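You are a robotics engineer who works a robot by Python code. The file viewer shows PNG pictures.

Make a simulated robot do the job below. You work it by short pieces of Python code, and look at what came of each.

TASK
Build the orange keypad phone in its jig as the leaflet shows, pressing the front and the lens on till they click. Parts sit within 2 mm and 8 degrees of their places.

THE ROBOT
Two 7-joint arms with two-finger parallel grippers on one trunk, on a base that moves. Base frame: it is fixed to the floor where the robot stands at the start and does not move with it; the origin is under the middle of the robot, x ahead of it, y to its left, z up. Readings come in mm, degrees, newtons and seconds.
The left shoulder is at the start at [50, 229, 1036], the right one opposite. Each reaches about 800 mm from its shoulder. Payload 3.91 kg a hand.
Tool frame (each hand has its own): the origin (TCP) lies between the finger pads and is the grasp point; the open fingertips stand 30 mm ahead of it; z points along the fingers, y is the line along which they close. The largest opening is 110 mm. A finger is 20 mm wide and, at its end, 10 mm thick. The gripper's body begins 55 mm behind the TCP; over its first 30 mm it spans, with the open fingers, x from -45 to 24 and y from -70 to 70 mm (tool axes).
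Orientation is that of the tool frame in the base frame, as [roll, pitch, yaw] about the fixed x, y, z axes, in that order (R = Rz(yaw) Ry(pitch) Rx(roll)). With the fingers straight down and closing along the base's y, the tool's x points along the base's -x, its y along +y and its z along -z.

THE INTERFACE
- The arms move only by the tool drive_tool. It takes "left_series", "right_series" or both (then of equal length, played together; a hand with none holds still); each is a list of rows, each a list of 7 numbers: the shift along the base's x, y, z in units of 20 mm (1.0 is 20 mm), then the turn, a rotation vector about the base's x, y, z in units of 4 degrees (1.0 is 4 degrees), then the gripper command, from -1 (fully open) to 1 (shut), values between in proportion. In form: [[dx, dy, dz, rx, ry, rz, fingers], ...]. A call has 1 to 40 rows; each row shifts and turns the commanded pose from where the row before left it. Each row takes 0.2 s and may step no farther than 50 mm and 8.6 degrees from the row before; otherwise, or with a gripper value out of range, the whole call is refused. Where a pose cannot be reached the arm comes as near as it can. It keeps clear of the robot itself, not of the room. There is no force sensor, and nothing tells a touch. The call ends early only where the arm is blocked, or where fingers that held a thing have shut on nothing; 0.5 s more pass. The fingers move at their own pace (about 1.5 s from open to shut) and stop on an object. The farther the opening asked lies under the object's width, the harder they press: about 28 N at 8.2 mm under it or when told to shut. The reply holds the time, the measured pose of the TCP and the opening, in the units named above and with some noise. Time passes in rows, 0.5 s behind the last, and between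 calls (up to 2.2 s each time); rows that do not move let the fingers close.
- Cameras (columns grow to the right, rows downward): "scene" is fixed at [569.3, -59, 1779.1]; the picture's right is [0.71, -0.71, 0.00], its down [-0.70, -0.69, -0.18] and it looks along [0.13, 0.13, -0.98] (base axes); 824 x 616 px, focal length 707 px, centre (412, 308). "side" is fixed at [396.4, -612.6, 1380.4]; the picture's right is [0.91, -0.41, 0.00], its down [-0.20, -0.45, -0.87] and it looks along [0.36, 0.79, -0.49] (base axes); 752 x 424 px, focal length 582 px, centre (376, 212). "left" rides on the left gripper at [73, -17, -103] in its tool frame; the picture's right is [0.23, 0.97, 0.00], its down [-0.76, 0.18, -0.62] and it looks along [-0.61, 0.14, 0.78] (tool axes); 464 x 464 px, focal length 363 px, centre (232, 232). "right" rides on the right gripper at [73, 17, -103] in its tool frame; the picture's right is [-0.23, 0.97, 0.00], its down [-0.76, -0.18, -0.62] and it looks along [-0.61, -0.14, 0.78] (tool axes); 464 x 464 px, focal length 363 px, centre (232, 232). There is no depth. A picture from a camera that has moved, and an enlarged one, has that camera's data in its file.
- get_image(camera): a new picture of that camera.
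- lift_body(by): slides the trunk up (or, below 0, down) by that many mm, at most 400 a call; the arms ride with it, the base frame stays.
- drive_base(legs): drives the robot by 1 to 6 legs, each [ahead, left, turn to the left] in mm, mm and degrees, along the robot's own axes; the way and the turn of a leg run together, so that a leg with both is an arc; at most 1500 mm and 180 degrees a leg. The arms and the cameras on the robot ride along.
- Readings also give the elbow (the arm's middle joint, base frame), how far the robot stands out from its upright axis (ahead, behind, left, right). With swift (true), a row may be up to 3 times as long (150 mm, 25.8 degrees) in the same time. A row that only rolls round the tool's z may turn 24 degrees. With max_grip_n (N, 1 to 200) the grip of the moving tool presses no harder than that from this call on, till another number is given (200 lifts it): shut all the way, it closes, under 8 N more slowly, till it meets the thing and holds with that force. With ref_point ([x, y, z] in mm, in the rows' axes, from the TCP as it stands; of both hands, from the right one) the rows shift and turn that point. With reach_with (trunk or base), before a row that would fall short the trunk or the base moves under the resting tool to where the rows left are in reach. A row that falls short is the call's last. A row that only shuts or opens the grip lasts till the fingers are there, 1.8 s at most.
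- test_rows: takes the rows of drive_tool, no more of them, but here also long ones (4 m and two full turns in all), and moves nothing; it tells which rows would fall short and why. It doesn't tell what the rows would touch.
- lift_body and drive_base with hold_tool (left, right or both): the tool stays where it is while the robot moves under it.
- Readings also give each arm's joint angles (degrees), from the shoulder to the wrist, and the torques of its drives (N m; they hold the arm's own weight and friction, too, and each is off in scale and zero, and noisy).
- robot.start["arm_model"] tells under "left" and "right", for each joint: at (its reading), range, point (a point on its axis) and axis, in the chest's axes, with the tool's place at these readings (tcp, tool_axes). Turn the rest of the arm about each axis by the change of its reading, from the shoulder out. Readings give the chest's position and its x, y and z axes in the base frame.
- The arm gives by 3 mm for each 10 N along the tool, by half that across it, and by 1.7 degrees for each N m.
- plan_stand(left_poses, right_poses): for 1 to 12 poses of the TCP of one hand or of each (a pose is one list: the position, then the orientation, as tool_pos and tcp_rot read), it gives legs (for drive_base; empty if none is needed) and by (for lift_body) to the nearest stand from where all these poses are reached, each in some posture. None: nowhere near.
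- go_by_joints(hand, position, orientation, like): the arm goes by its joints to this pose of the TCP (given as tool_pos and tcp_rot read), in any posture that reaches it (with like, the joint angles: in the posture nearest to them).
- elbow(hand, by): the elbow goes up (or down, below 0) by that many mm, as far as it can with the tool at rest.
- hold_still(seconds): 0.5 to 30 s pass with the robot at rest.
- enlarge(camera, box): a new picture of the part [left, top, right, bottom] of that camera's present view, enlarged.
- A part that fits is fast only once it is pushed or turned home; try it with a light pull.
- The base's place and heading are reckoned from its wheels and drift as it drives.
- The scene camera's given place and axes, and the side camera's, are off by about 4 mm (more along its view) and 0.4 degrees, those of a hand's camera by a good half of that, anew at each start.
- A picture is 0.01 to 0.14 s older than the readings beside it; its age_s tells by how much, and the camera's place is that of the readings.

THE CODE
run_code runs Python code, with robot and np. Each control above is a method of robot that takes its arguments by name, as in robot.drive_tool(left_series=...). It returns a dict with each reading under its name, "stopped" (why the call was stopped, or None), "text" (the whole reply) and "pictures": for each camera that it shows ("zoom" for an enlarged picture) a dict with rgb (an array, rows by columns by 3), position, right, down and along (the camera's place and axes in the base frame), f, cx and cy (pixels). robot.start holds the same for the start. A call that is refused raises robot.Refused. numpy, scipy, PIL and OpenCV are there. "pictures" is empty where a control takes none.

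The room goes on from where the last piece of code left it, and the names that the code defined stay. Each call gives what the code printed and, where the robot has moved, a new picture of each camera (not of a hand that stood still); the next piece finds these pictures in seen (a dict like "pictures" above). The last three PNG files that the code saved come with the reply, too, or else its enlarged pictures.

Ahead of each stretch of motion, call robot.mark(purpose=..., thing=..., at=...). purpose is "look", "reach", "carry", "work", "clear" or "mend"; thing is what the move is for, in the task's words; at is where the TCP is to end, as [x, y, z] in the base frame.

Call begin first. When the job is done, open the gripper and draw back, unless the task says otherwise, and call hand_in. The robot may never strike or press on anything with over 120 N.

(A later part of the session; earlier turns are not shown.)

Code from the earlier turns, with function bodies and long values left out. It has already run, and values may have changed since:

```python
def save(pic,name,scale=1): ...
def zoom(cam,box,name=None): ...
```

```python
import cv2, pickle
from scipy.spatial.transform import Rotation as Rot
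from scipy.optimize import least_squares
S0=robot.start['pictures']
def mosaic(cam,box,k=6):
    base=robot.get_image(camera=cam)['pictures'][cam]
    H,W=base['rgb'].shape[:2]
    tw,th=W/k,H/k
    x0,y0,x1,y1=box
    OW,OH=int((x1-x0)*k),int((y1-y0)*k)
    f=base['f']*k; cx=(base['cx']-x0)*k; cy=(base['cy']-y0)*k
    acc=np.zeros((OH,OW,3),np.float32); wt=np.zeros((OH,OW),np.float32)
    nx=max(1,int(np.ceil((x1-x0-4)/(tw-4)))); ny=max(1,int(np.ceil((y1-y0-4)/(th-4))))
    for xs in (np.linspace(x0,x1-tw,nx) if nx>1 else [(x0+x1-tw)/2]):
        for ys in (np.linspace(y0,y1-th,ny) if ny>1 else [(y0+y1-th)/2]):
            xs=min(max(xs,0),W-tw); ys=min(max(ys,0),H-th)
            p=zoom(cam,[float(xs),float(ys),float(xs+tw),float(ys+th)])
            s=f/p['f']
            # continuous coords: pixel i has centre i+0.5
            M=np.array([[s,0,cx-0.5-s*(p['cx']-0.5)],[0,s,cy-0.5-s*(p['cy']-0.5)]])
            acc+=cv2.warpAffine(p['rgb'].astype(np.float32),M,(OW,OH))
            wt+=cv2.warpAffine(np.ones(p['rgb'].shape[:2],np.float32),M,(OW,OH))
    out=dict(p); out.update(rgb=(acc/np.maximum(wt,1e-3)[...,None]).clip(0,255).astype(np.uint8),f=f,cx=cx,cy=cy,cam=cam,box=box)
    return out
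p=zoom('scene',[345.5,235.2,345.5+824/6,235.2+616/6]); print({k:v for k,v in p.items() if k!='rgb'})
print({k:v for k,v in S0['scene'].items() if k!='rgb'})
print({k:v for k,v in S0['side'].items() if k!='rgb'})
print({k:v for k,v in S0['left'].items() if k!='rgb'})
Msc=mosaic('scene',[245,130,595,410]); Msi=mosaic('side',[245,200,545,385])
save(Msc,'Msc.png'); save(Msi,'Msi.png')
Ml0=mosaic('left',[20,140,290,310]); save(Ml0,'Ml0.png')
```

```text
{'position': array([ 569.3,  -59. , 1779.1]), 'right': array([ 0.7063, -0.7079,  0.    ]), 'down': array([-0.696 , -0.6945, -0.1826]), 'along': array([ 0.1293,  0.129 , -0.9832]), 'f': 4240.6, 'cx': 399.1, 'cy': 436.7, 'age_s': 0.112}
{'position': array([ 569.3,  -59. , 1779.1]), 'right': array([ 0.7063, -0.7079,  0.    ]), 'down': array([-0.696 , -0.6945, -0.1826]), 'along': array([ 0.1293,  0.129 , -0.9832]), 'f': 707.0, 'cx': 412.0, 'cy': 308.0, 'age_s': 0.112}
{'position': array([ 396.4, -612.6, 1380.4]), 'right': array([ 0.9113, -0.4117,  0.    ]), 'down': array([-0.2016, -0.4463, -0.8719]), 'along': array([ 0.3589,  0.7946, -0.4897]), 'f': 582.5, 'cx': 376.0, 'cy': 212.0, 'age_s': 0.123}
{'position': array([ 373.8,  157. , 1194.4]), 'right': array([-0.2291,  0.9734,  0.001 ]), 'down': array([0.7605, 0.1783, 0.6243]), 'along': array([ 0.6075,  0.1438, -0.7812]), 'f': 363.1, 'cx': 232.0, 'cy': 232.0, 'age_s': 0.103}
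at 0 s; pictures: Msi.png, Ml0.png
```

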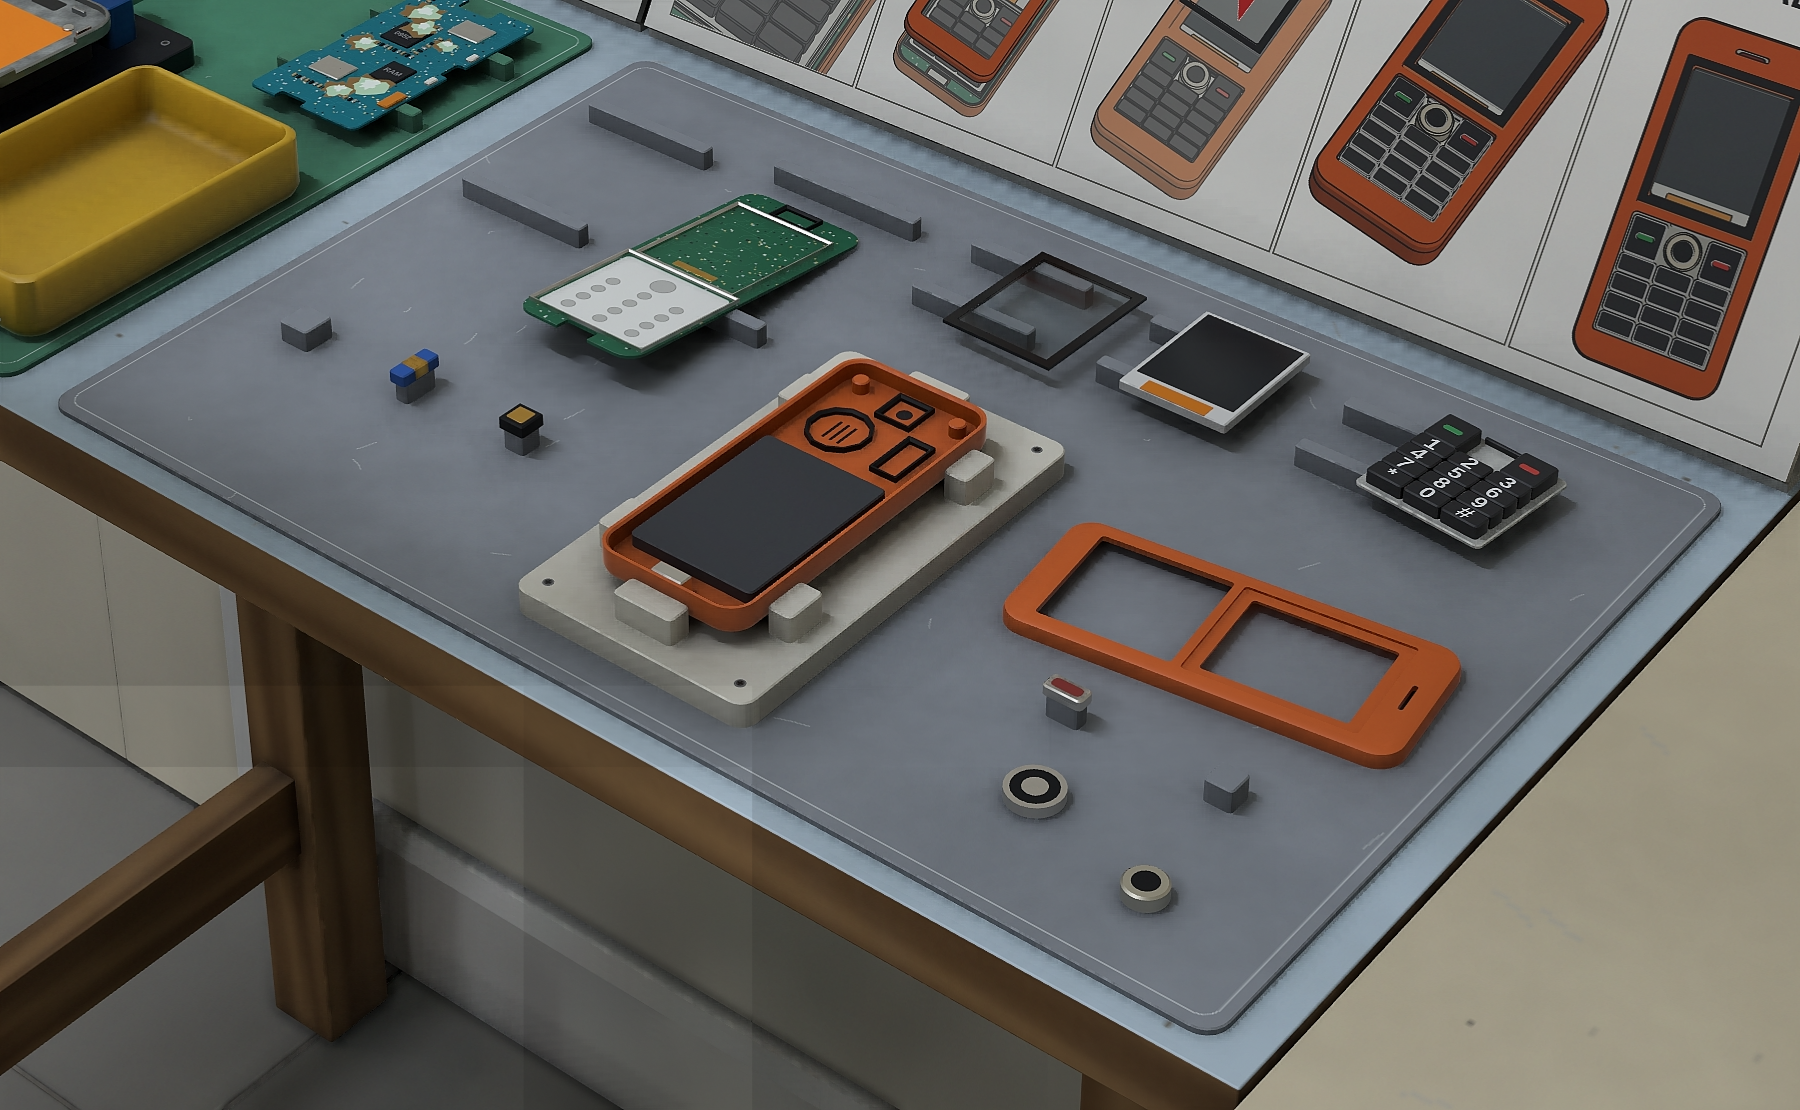

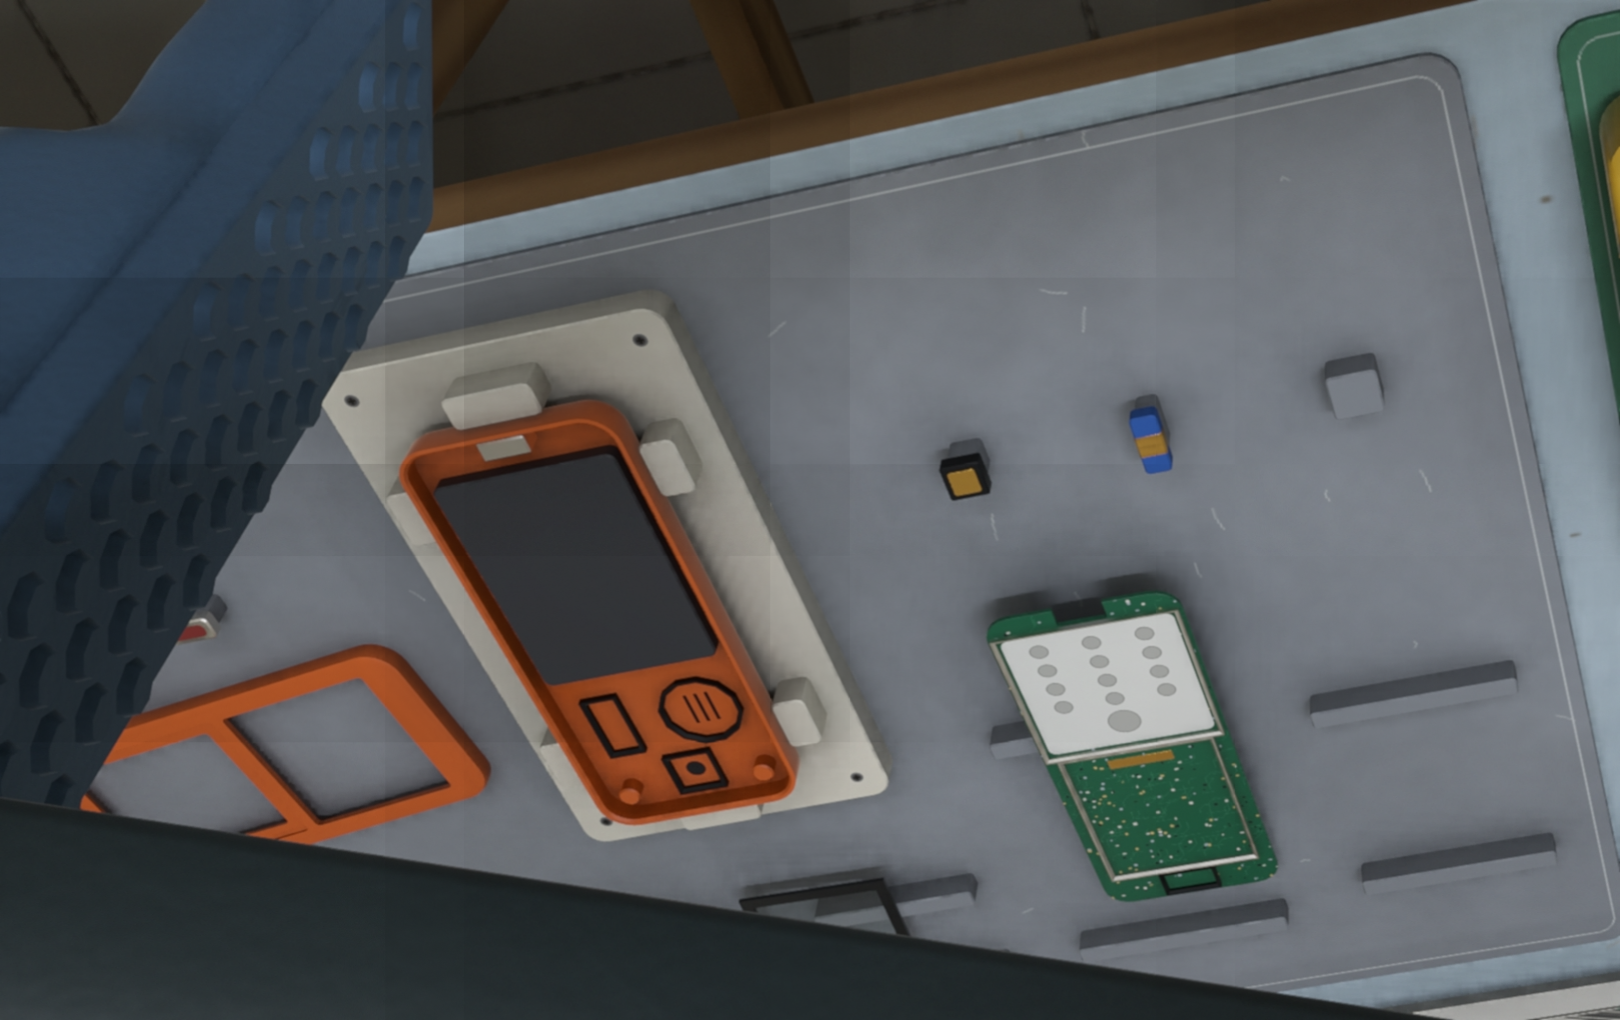

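View /workdir/runs/start0/Msc.png

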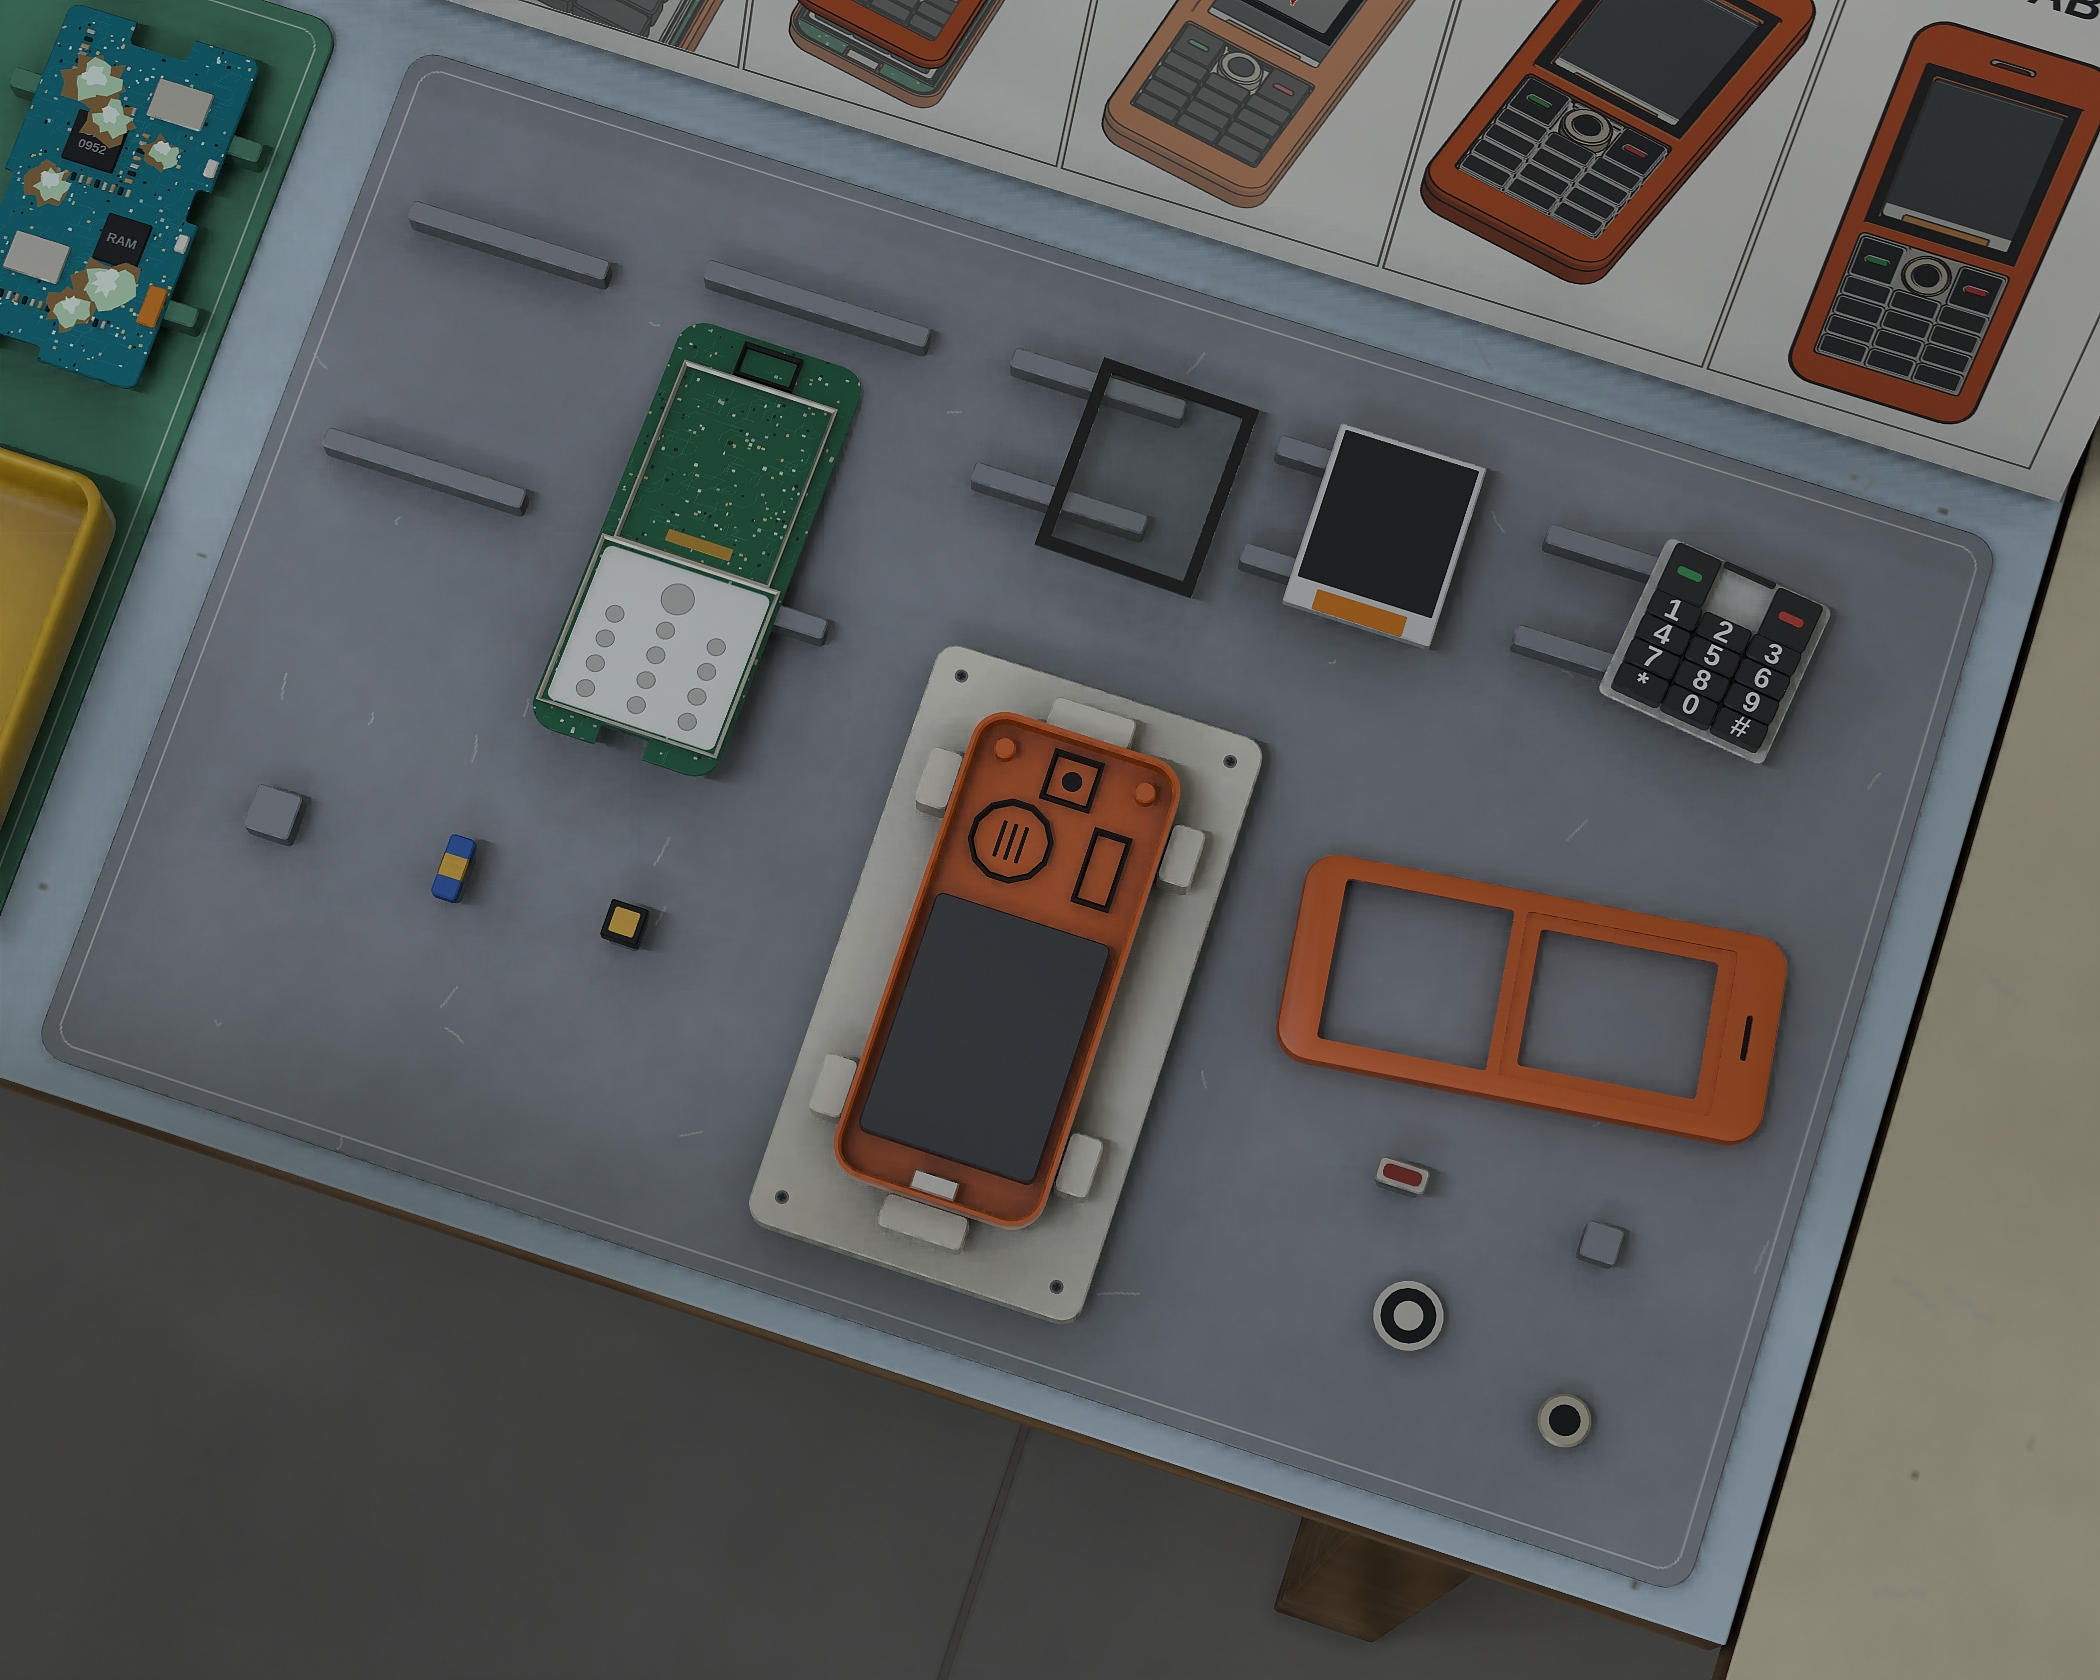

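```python
def Rc(c): return np.array([c['right'],c['down'],c['along']],float)
def orthon(R):
    u,s,vt=np.linalg.svd(R); return u@vt
def proj(c,P):
    q=(np.asarray(P,float)-c['position'])@Rc(c).T
    return np.stack([c['cx']+c['f']*q[...,0]/q[...,2],c['cy']+c['f']*q[...,1]/q[...,2]],-1)
def ray(c,uv):
    uv=np.asarray(uv,float)
    d=np.stack([(uv[...,0]-c['cx'])/c['f'],(uv[...,1]-c['cy'])/c['f'],np.ones(uv.shape[:-1])],-1)@Rc(c)
    return d/np.linalg.norm(d,axis=-1,keepdims=True)
def onz(c,uv,z):
    d=ray(c,uv); return c['position']+d*((z-c['position'][2])/d[...,2])[...,None]
def tri(*obs):
    A=np.zeros((3,3)); b=np.zeros(3)
    for c,uv in obs:
        d=ray(c,uv); M=np.eye(3)-np.outer(d,d); A+=M; b+=M@c['position']
    X=np.linalg.solve(A,b)
    e=[np.linalg.norm(np.cross(X-c['position'],ray(c,uv))) for c,uv in obs]
    return X,max(e)
def adj(c,p):
    o=dict(c); R=orthon(Rc(c))@Rot.from_rotvec(np.radians(p[3:6])).as_matrix().T
    o.update(position=np.array(c['position'])+p[:3],right=R[0],down=R[1],along=R[2]); return o
def sample(c,P,interp=cv2.INTER_CUBIC):
    uv=(proj(c,P)-0.5).astype(np.float32)
    return cv2.remap(c['rgb'],uv[...,0],uv[...,1],interp)
def patch(c,X,h,res):
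    n=int(round(h/res)); g=np.arange(-n,n+1)*res
    a,b=np.meshgrid(g,g)
    return sample(c,np.stack([X[0]+a,X[1]+b,X[2]+0*a],-1))
def refine(cref,uvref,c,uv,z,h=4,res=0.1,s=1.5):
    Xr=onz(cref,uvref,z); X=onz(c,uv,z)
    A=cv2.GaussianBlur(patch(cref,Xr,h,res).astype(np.float32),(0,0),1.5); B=cv2.GaussianBlur(patch(c,X,h+s,res).astype(np.float32),(0,0),1.5)
    m=cv2.matchTemplate(B,A,cv2.TM_CCOEFF_NORMED)
    j,i=np.unravel_index(m.argmax(),m.shape); n=(m.shape[0]-1)/2
    di=dj=0
    if 0<i<m.shape[1]-1 and 0<j<m.shape[0]-1:
        di=0.5*(m[j,i-1]-m[j,i+1])/(m[j,i-1]-2*m[j,i]+m[j,i+1]); dj=0.5*(m[j-1,i]-m[j+1,i])/(m[j-1,i]-2*m[j,i]+m[j+1,i])
        sc=m.max()
    else: sc=0
    return proj(c,X+np.array([(i+di-n)*res,(j+dj-n)*res,0])),sc
np.set_printoptions(precision=2,suppress=True,linewidth=160)
pts={ # scene, side, left, half size, group
'sTL':((961.5,676),None,(857,777),2.5,'jig'),
'sTR':((1230.5,761.5),(1036.5,449.5),None,2.5,'jig'),
'sBL':((782,1197),(548,582),(640.5,340.5),2.5,'jig'),
'sBR':((1056.5,1287),(740,683),(351.5,401),2.5,'jig'),
'cam':((624,922),(520.5,414),(964.5,483),3.8,None),
'mot':((453,867),(414,363),(1151,446),3,None),
'hole':((1072,782),(904,415),(696,768),3,'floor'),
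'slots':((1011,843),(839,432),(701,706),6,'floor'),
'spk':((1408.5,1315.5),(1035,786),None,7,None),
'nav':((1564.5,1420),(1146,881),None,4.2,None),
'ear':((1402,1174.5),(1067,687),None,4,None),
'bdot':((678,599),(662.5,286),(1124,720.5),5,None),
'bd1':((585,688),(568,303),(1144,633),3,None),
'bd3':((687,722),(632,333),(1039,652),3,None),
'bgold':((699,545),(695,271),(1141,759),7,None),
'dgold':((1359,613),(1175,398),None,9,None),
'kgreen':((1689,573),(1453,429.5),None,4,None),
'kred':((1791,619.5),(1529,469.5),None,4,None),
'fslot':((1746.5,1038),(1408.5,698),None,5,None),
'm1':((661,852),(573,415),(994,526),5,'mat'),
'm2':((450,997),(365,443),(1084,319),4,'mat'),
'm3':((454,1035),(358,464),(1053,292),4,'mat'),
'm4':((691,1134),(501,555),(777,329),4,'mat'),
'm5':((1119,1294),(793,722),None,5,'mat'),
'm6':((1577,830),(1309,565),None,4,'mat'),
'm7':((1874,781),(1577,597),None,4,'mat'),
'm8':((284,686),(358,284),(1426,481),4,'mat'),
'm9':((476,748),(471,341),(1217,519),4,'mat'),
'm10':((1204,1079),(930,623),(418,596),3,'mat'),
'mcBR':((1675,1563),(1207,1013),None,4,'mat'),
'mcBL':((64,1040),(76,399),(1437,84),4,'mat'),
'mcTR':((1974,553),(1704,503),None,4,'mat'),
'mcTL':((428,72),(644,68),(1610,928),4,'mat'),
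}
cams0=[Msc,Msi,Ml0]
obs={}
for k,v in pts.items():
    o=[(i,np.array(v[i],float)) for i in range(3) if v[i] is not None]
    X,e=tri(*[(cams0[i],uv) for i,uv in o])
    oo=[o[0]]; ss=[]
    for i,uv in o[1:]:
        u2,sc=refine(Msc,o[0][1],cams0[i],uv,X[2],h=v[3]); ss.append((round(float(sc),2),(u2-uv).round(1)))
        oo.append((i,u2 if sc>0.6 else uv))
    obs[k]=oo; print(k,X,round(e,2),ss)
```

```text
sTL [756.06 142.45 817.53] 2.54 [(0.99, array([-0. ,  0.4]))]
sTR [785.64  81.07 815.46] 0.15 [(0.99, array([0.7, 0.2]))]
sBL [641.78  84.22 814.05] 3.68 [(0.99, array([0.4, 0. ])), (0.99, array([-0.1,  0.2]))]
sBR [671.43  25.28 813.82] 3.81 [(0.99, array([0.2, 0.2])), (0.99, array([0.6, 0.3]))]
cam [660.57 155.13 817.51] 3.21 [(0.9, array([0.2, 1. ])), (0.9, array([ 0.5, -0.8]))]
mot [641.79 192.45 817.23] 3.22 [(0.87, array([1.8, 0.2])), (0.8, array([ 0.7, -0.3]))]
hole [756.34 104.99 821.3 ] 3.22 [(0.96, array([0.4, 0.1])), (0.96, array([0.2, 0.2]))]
slots [736.09 104.75 821.36] 3.12 [(0.86, array([0.9, 0.6])), (0.94, array([0.2, 1.6]))]
spk [721.68 -39.02 812.22] 0.27 [(0.98, array([0.2, 0. ]))]
nav [729.13 -80.79 813.67] 0.08 [(0.99, array([-0.1, -0.3]))]
ear [743.04 -15.47 818.14] 0.17 [(0.68, array([-0. ,  0.9]))]
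bdot [723.37 202.2  815.8 ] 2.69 [(0.85, array([0.7, 0.7])), (0.88, array([0.6, 1.3]))]
bd1 [692.74 201.17 818.75] 2.82 [(0.91, array([ 0.1, -0.1])), (0.91, array([1. , 0.6]))]
bd3 [703.93 178.71 818.61] 3.0 [(0.92, array([-0.4,  0.1])), (0.92, array([0.1, 0.2]))]
bgold [736.55 208.72 813.9 ] 2.79 [(0.71, array([ 1.6, -1.8])), (0.81, array([-0. ,  2.8]))]
dgold [832.02  84.73 817.28] 0.2 [(0.88, array([ 1. , -0.3]))]
kgreen [892.8   36.33 819.97] 0.5 [(0.97, array([-0.4, -0.3]))]
kred [901.16  11.71 820.15] 0.73 [(0.99, array([ 0.2, -0.3]))]
fslot [822.94 -49.31 813.05] 0.4 [(0.98, array([-0.3, -0.4]))]
m1 [679.35 163.39 806.64] 3.2 [(0.96, array([ 0.5, -0.7])), (0.94, array([0.9, 0.4]))]
m2 [620.27 173.31 807.46] 3.13 [(0.0, array([2.8, 2.4])), (0.94, array([-0.8,  1.5]))]
m3 [615.33 165.98 806.72] 3.32 [(0.96, array([-1.1,  0.1])), (0.9, array([ 1.3, -0.1]))]
m4 [637.9  110.68 806.03] 3.64 [(0.93, array([-0.1, -1. ])), (0.67, array([ 0.6, -0. ]))]
m5 [679.32  11.58 808.17] 0.85 [(0.99, array([-0.1,  0.1]))]
m6 [832.55  12.95 808.34] 0.26 [(0.96, array([0.2, 0.7]))]
m7 [890.08 -28.19 808.49] 0.77 [(0.95, array([0.2, 0.1]))]
m8 [644.66 254.82 807.01] 2.98 [(0.94, array([-0.2, -1. ])), (0.93, array([-0.1,  0.2]))]
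m9 [666.01 212.11 806.37] 3.09 [(0.95, array([ 1.3, -2.5])), (0.95, array([0.4, 1.7]))]
m10 [730.77  36.1  805.96] 3.72 [(0.96, array([0.2, 0.1])), (0.93, array([0.2, 0.1]))]
mcBR [ 723.23 -120.83  810.06] 0.6 [(0.75, array([5. , 0.6]))]
mcBL [550.99 229.79 807.21] 4.09 [(0.91, array([-1.2,  2.2])), (0.0, array([-6.5, -4.5]))]
mcTR [948.05  -6.77 807.22] 1.19 [(0.69, array([ 0.7, -2.5]))]
mcTL [774.48 341.95 807.8 ] 2.45 [(0.78, array([ 0.6, -0.9])), (0.28, array([-0.9,  0.7]))]
at 0 s; pictures: none, as the robot has not moved
```

```python
names=[k for k in pts if not k.startswith('mc')]
X0=np.array([tri(*[(cams0[i],uv) for i,uv in obs[k]])[0] for k in names])
sig={k:(0.3 if k in('sTL','sTR','sBL','sBR','hole','spk','nav','kgreen','kred','bd1','bd3') else 1.0) for k in names}
prior=[(3,0.3),(3,0.3),(2,0.2)]
def res(x):
    cs=[adj(cams0[i],x[6*i:6*i+6]) for i in range(3)]
    zg=dict(zip(['mat','jig','floor'],x[18:21])); X=x[21:].reshape(-1,3); r=[]
    for i in range(3): r+=list(x[6*i:6*i+3]/prior[i][0])+list(x[6*i+3:6*i+6]/prior[i][1])
    for k,P in zip(names,X):
        for i,uv in obs[k]: r+=list((proj(cs[i],P)-uv)/sig[k])
        if pts[k][4]: r.append((P[2]-zg[pts[k][4]])/0.03)
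    return np.array(r)
sol=least_squares(res,np.r_[np.zeros(18),807,815,821,X0.ravel()],loss='soft_l1')
x=sol.x; print(x[:18].reshape(3,6),x[18:21],sol.cost)
XB=dict(zip(names,x[21:].reshape(-1,3)))
cb=[adj(cams0[i],x[6*i:6*i+6]) for i in range(3)]
O=np.mean([XB[k] for k in('sTL','sTR','sBL','sBR')],0); O[2]=x[18]
d=XB['sTL']+XB['sTR']-XB['sBL']-XB['sBR']; yawW=np.degrees(np.arctan2(d[1],d[0])); print(O,yawW)
def Rz(a): return Rot.from_euler('z',a,degrees=True).as_matrix()
RW0=Rz(yawW); OW0=O.copy()
def camto(c,R,t):  # into frame with axes R, origin t
    o=dict(c); o['position']=R.T@(c['position']-t)
    for k in('right','down','along'): o[k]=R.T@c[k]
    return o
Wsc,Wsi,Wl0=[camto(c,RW0,OW0) for c in cb]
XW={k:RW0.T@(v-OW0) for k,v in XB.items()}
for k,v in XW.items(): print(k,v)
def ortho(c,cx,cy,z,hx,hy,res=0.1,grid=5,gain=1.0,name=None,zf=None):
    X=cx+hx-(np.arange(int(2*hx/res))+0.5)*res; Y=cy+hy-(np.arange(int(2*hy/res))+0.5)*res
    YY,XX=np.meshgrid(Y,X)
    ZZ=z+0*XX if zf is None else zf(XX,YY)
    im=sample(c,np.stack([XX,YY,ZZ],-1)); im=(255*(im/255.)**(1/gain)).astype(np.uint8).copy()
    if grid:
        ov=im.copy()
        for g in np.arange(np.ceil((cx-hx)/grid)*grid,cx+hx,grid):
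            r=int((cx+hx-g)/res); cv2.line(ov,(0,r),(im.shape[1],r),(0,255,255),1)
        for g in np.arange(np.ceil((cy-hy)/grid)*grid,cy+hy,grid):
            r=int((cy+hy-g)/res); cv2.line(ov,(r,0),(r,im.shape[0]),(0,255,255),1)
        im=cv2.addWeighted(im,0.75,ov,0.25,0)
        for g in np.arange(np.ceil((cx-hx)/grid)*grid,cx+hx,grid):
            cv2.putText(im,'%g'%g,(2,int((cx+hx-g)/res)-2),0,0.4,(255,255,0),1)
        for g in np.arange(np.ceil((cy-hy)/grid)*grid,cy+hy,grid):
            cv2.putText(im,'%g'%g,(int((cy+hy-g)/res)+2,12),0,0.4,(255,255,0),1)
    if name: save(im,name)
    return im
save(np.hstack([ortho(c,0,0,XW['hole'][2],64,32,gain=1.4) for c in (Wsc,Wsi,Wl0)]),'a.png')
full=dict(S0['scene']); full.update({k:cb[0][k] for k in('position','right','down','along')})
for uv in [(533,403),(0,229),(470,616),(589,210)]: print(uv,onz(full,uv,805))
```

```text
[[  1.35   0.43 -10.15   0.21  -0.24  -0.01]
 [  0.71  -1.44   4.67  -0.2    0.13  -0.03]
 [ -0.95   0.4    0.16  -0.18   0.26  -0.05]] [802.75 810.75 817.8 ] 11.701568000957081
[716.9   84.8  802.75] 26.63287157318396
sTL [65.02 33.04  8.  ]
sTR [ 65.09 -33.04   8.  ]
sBL [-65.06  33.02   8.  ]
sBR [-65.05 -33.02   8.  ]
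cam [-16.07  88.17  10.55]
mot [-15.87 130.13  10.11]
hole [47.01  0.05 15.05]
slots [28.89  8.89 15.05]
spk [ -45.45 -111.29    3.61]
nav [ -57.33 -151.98    4.73]
ear [-15.9  -99.91   9.67]
bdot [ 61.66 102.06   8.78]
bd1 [ 33.64 115.04  11.89]
bd3 [33.34 89.78 11.94]
bgold [ 76.23 101.88   7.69]
dgold [108.19 -50.75  10.09]
kgreen [ 140.99 -121.24   12.49]
kred [ 137.63 -147.1    12.49]
fslot [  40.61 -166.26    4.66]
m1 [ 4.53 87.16 -0.  ]
m2 [-43.68 122.46   0.  ]
m3 [-51.85 118.45  -0.  ]
m4 [-56.63  58.59  -0.  ]
m5 [-60.99 -46.94  -0.  ]
m6 [  76.98 -114.96    0.  ]
m7 [ 110.25 -177.78    0.  ]
m8 [ 14.66 184.85  -0.  ]
m9 [ 14.64 136.76  -0.  ]
m10 [ -7.04 -50.06  -0.  ]
(533, 403) [ 724.49 -136.85  805.  ]
(0, 229) [369.59 565.78 805.  ]
(470, 616) [ 469.51 -264.85  805.  ]
(589, 210) [980.54  -6.67 805.  ]
at 0 s; pictures: a.png
```

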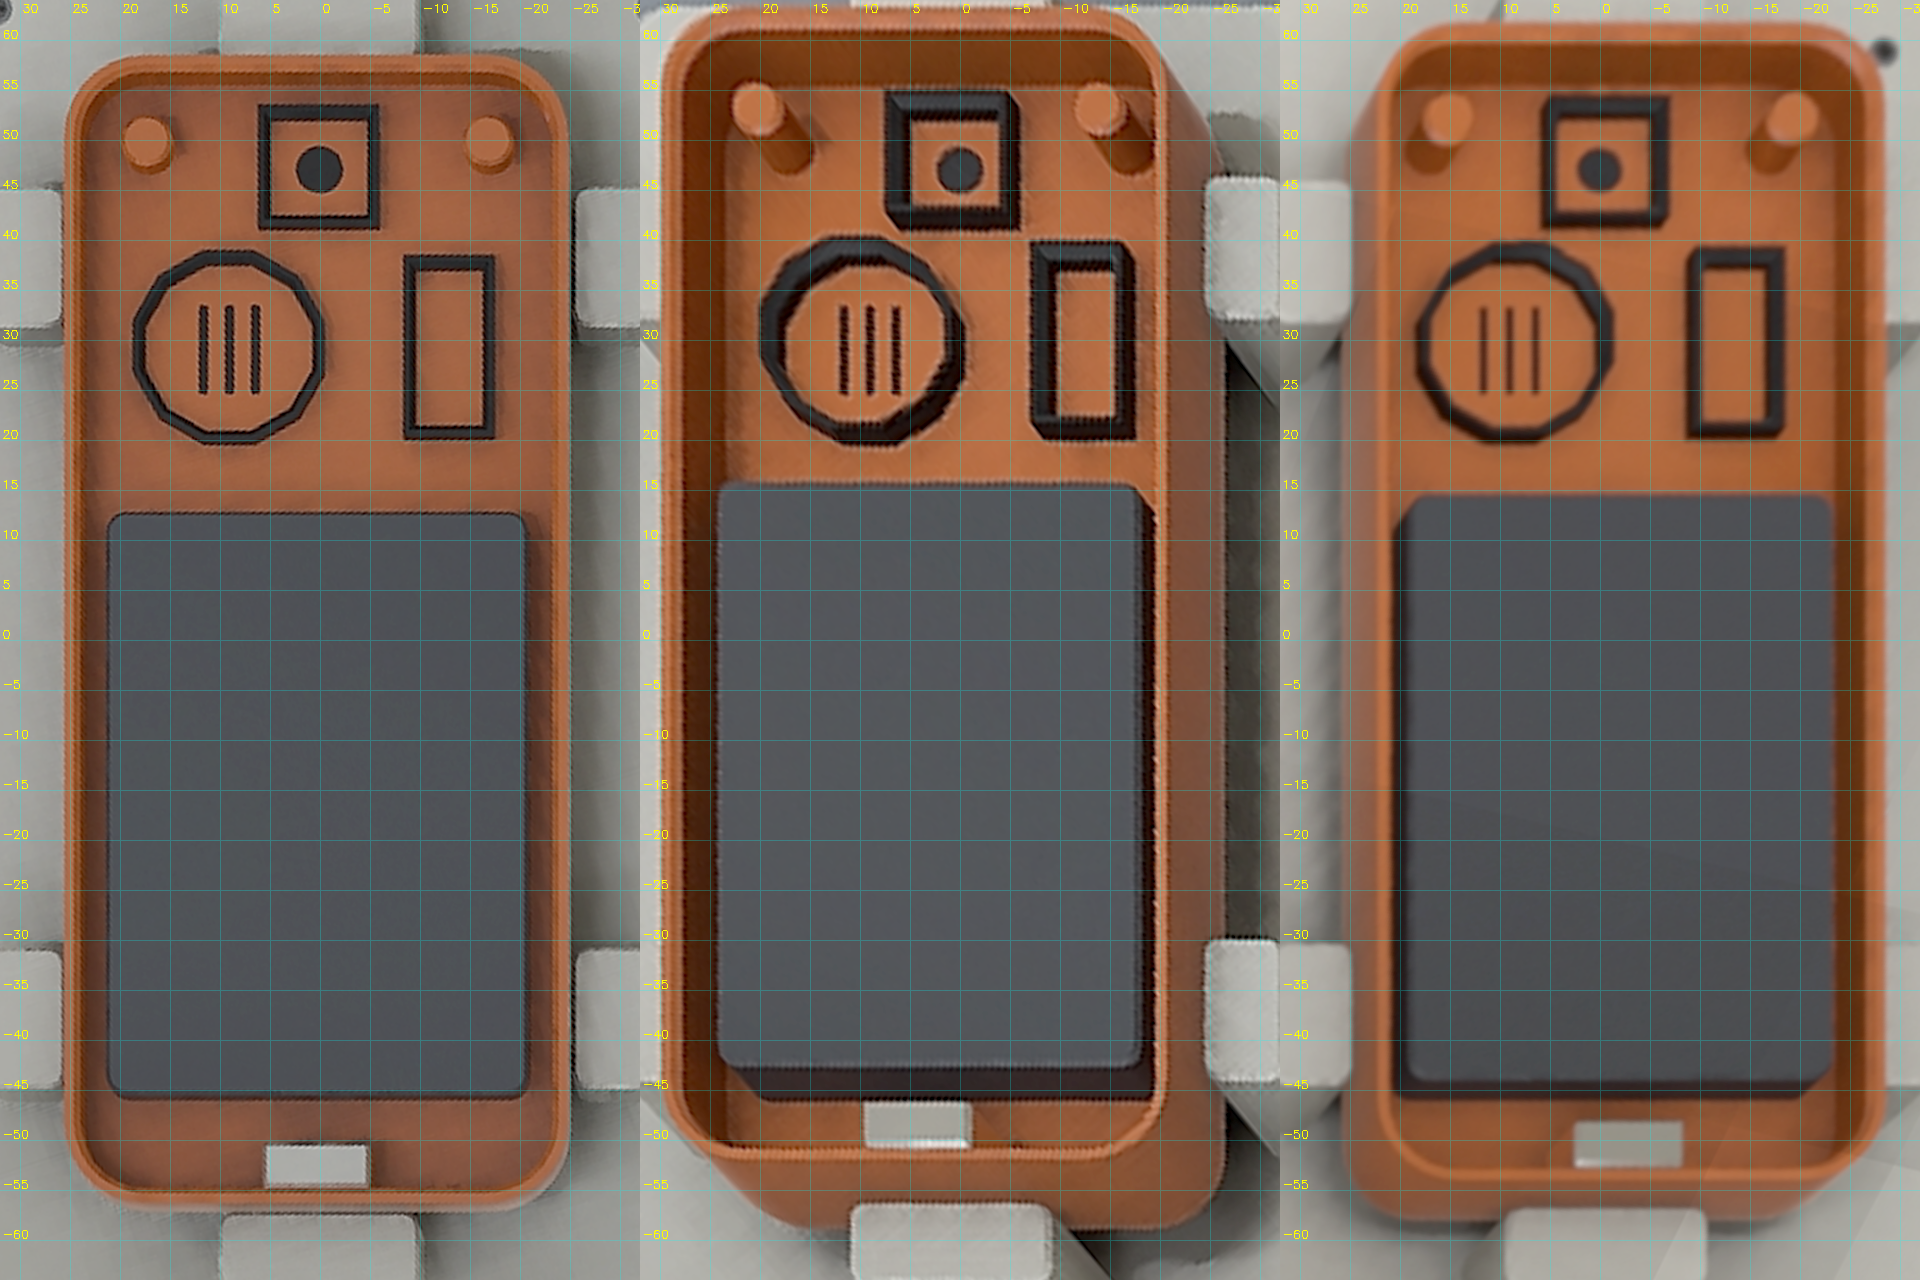

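```python
rows=[]
for c in (Wsc,Wsi):
    rows.append(np.hstack([ortho(c,XW[k][0],XW[k][1],XW[k][2],10,10,res=0.05,grid=2,gain=1.4) for k in('cam','mot','spk','ear','nav')]))
save(np.vstack(rows),'a.png')
g1=mosaic('side',[100,200,226,340]); g2=mosaic('scene',[100,340,238,444])
save(np.hstack([np.pad(g2['rgb'],((0,g1['rgb'].shape[0]-g2['rgb'].shape[0]),(0,0),(0,0))),g1['rgb']]),'b.png')
HL0=mosaic('left',[0,0,464,380],k=4); HR0=mosaic('right',[0,0,464,380],k=4)
save(np.vstack([HL0['rgb'][400:1400],HR0['rgb'][400:1400]]),'c.png')
```

```text
at 0 s; pictures: a.png, b.png, c.png
```

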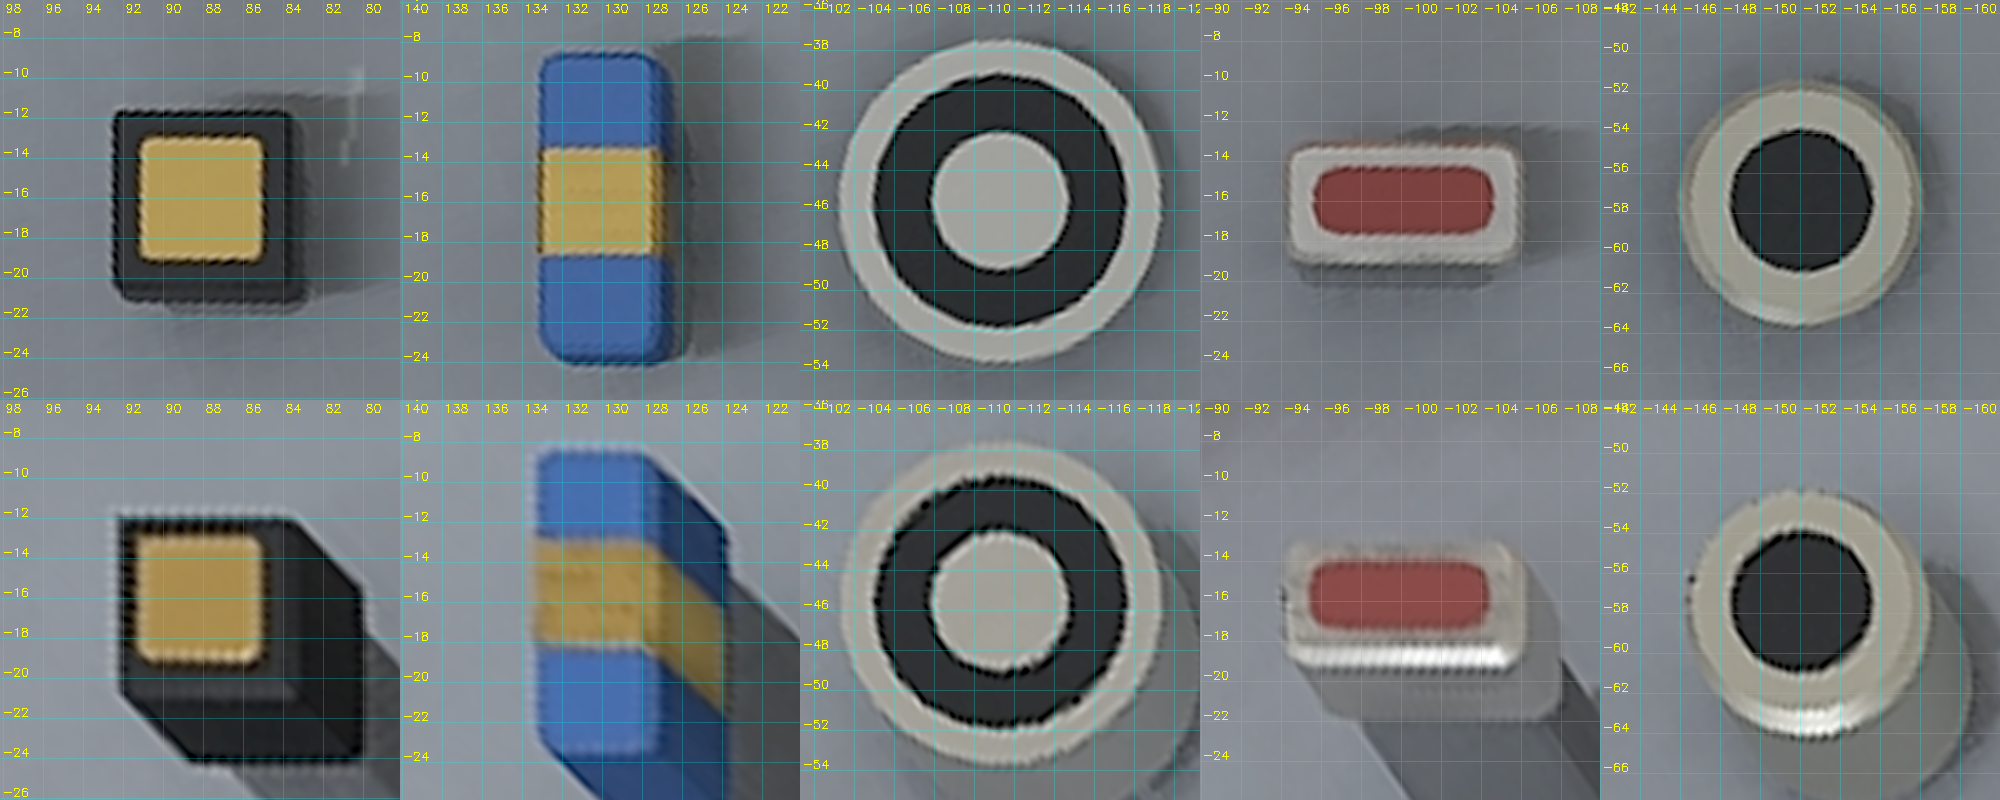

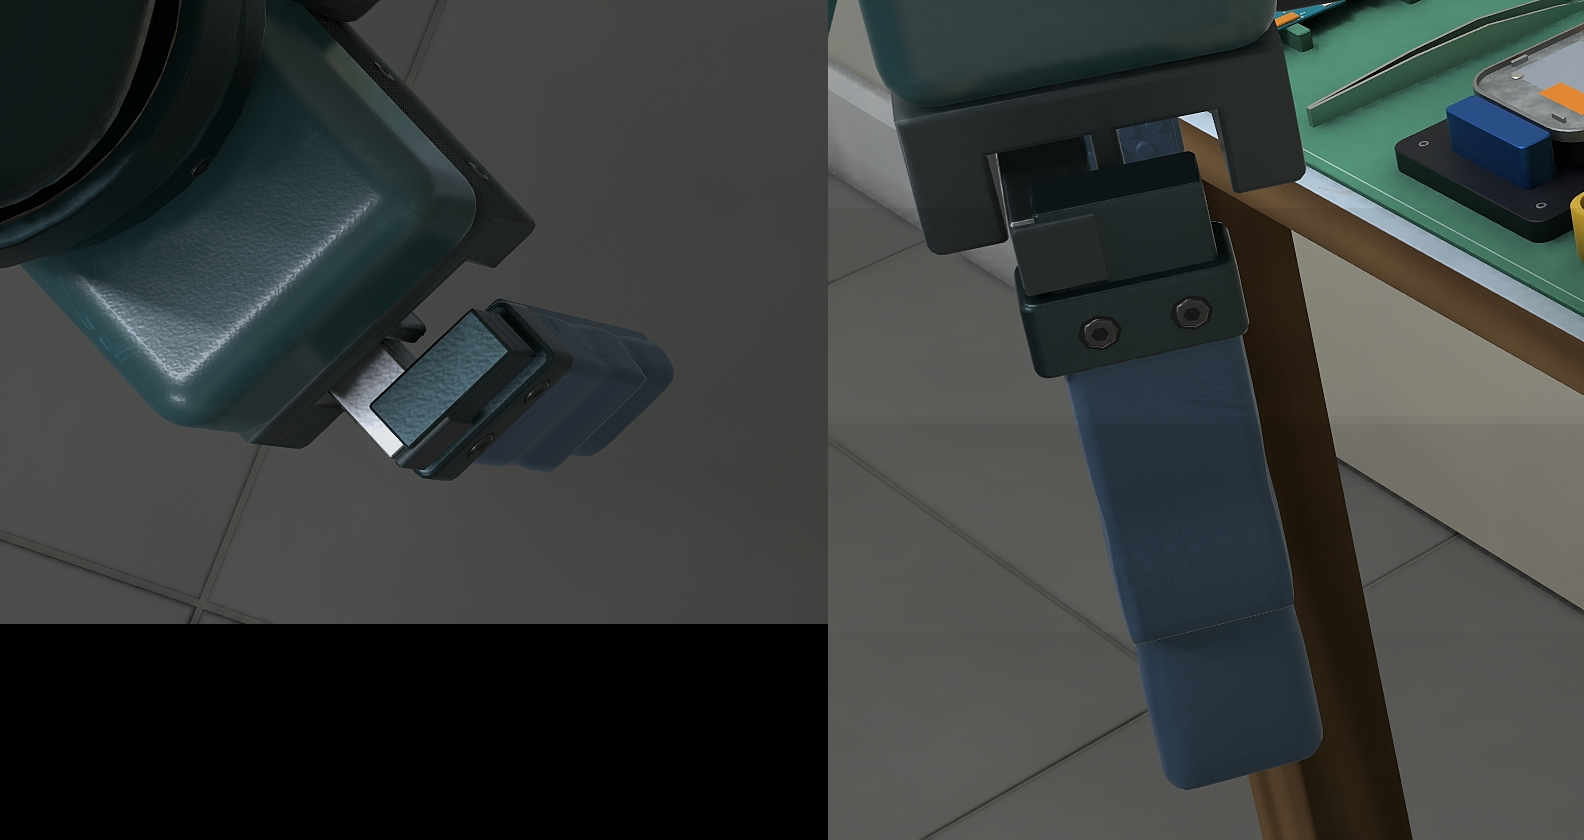

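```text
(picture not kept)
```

```python
bz=lambda X,Y: 11.915-(X-33.5)*(11.915-8.78)/(61.66-33.5)
save(np.hstack([ortho(c,76,102,0,60,30,gain=1.4,zf=bz) for c in (Wsc,Wsi,Wl0)]),'a.png')
save(np.vstack([np.hstack([ortho(c,126,6,7.5,32,32,gain=1.4),ortho(c,126,-51,10,32,32,gain=1.4),ortho(c,126,-135,12.4,32,32,gain=1.4)]) for c in (Wsc,Wsi)]),'b.png')
save(np.vstack([ortho(c,33,-117,4.66,36,66,gain=1.4) for c in (Wsc,Wsi)]),'c.png')
print(Wsc['position'],Wsi['position'],Wl0['position'])
```

```text
[-195.   -62.6  966.2] [-599.13 -481.34  582.33] [-274.99  219.12  391.81]
at 0 s; pictures: a.png, b.png, c.png
```

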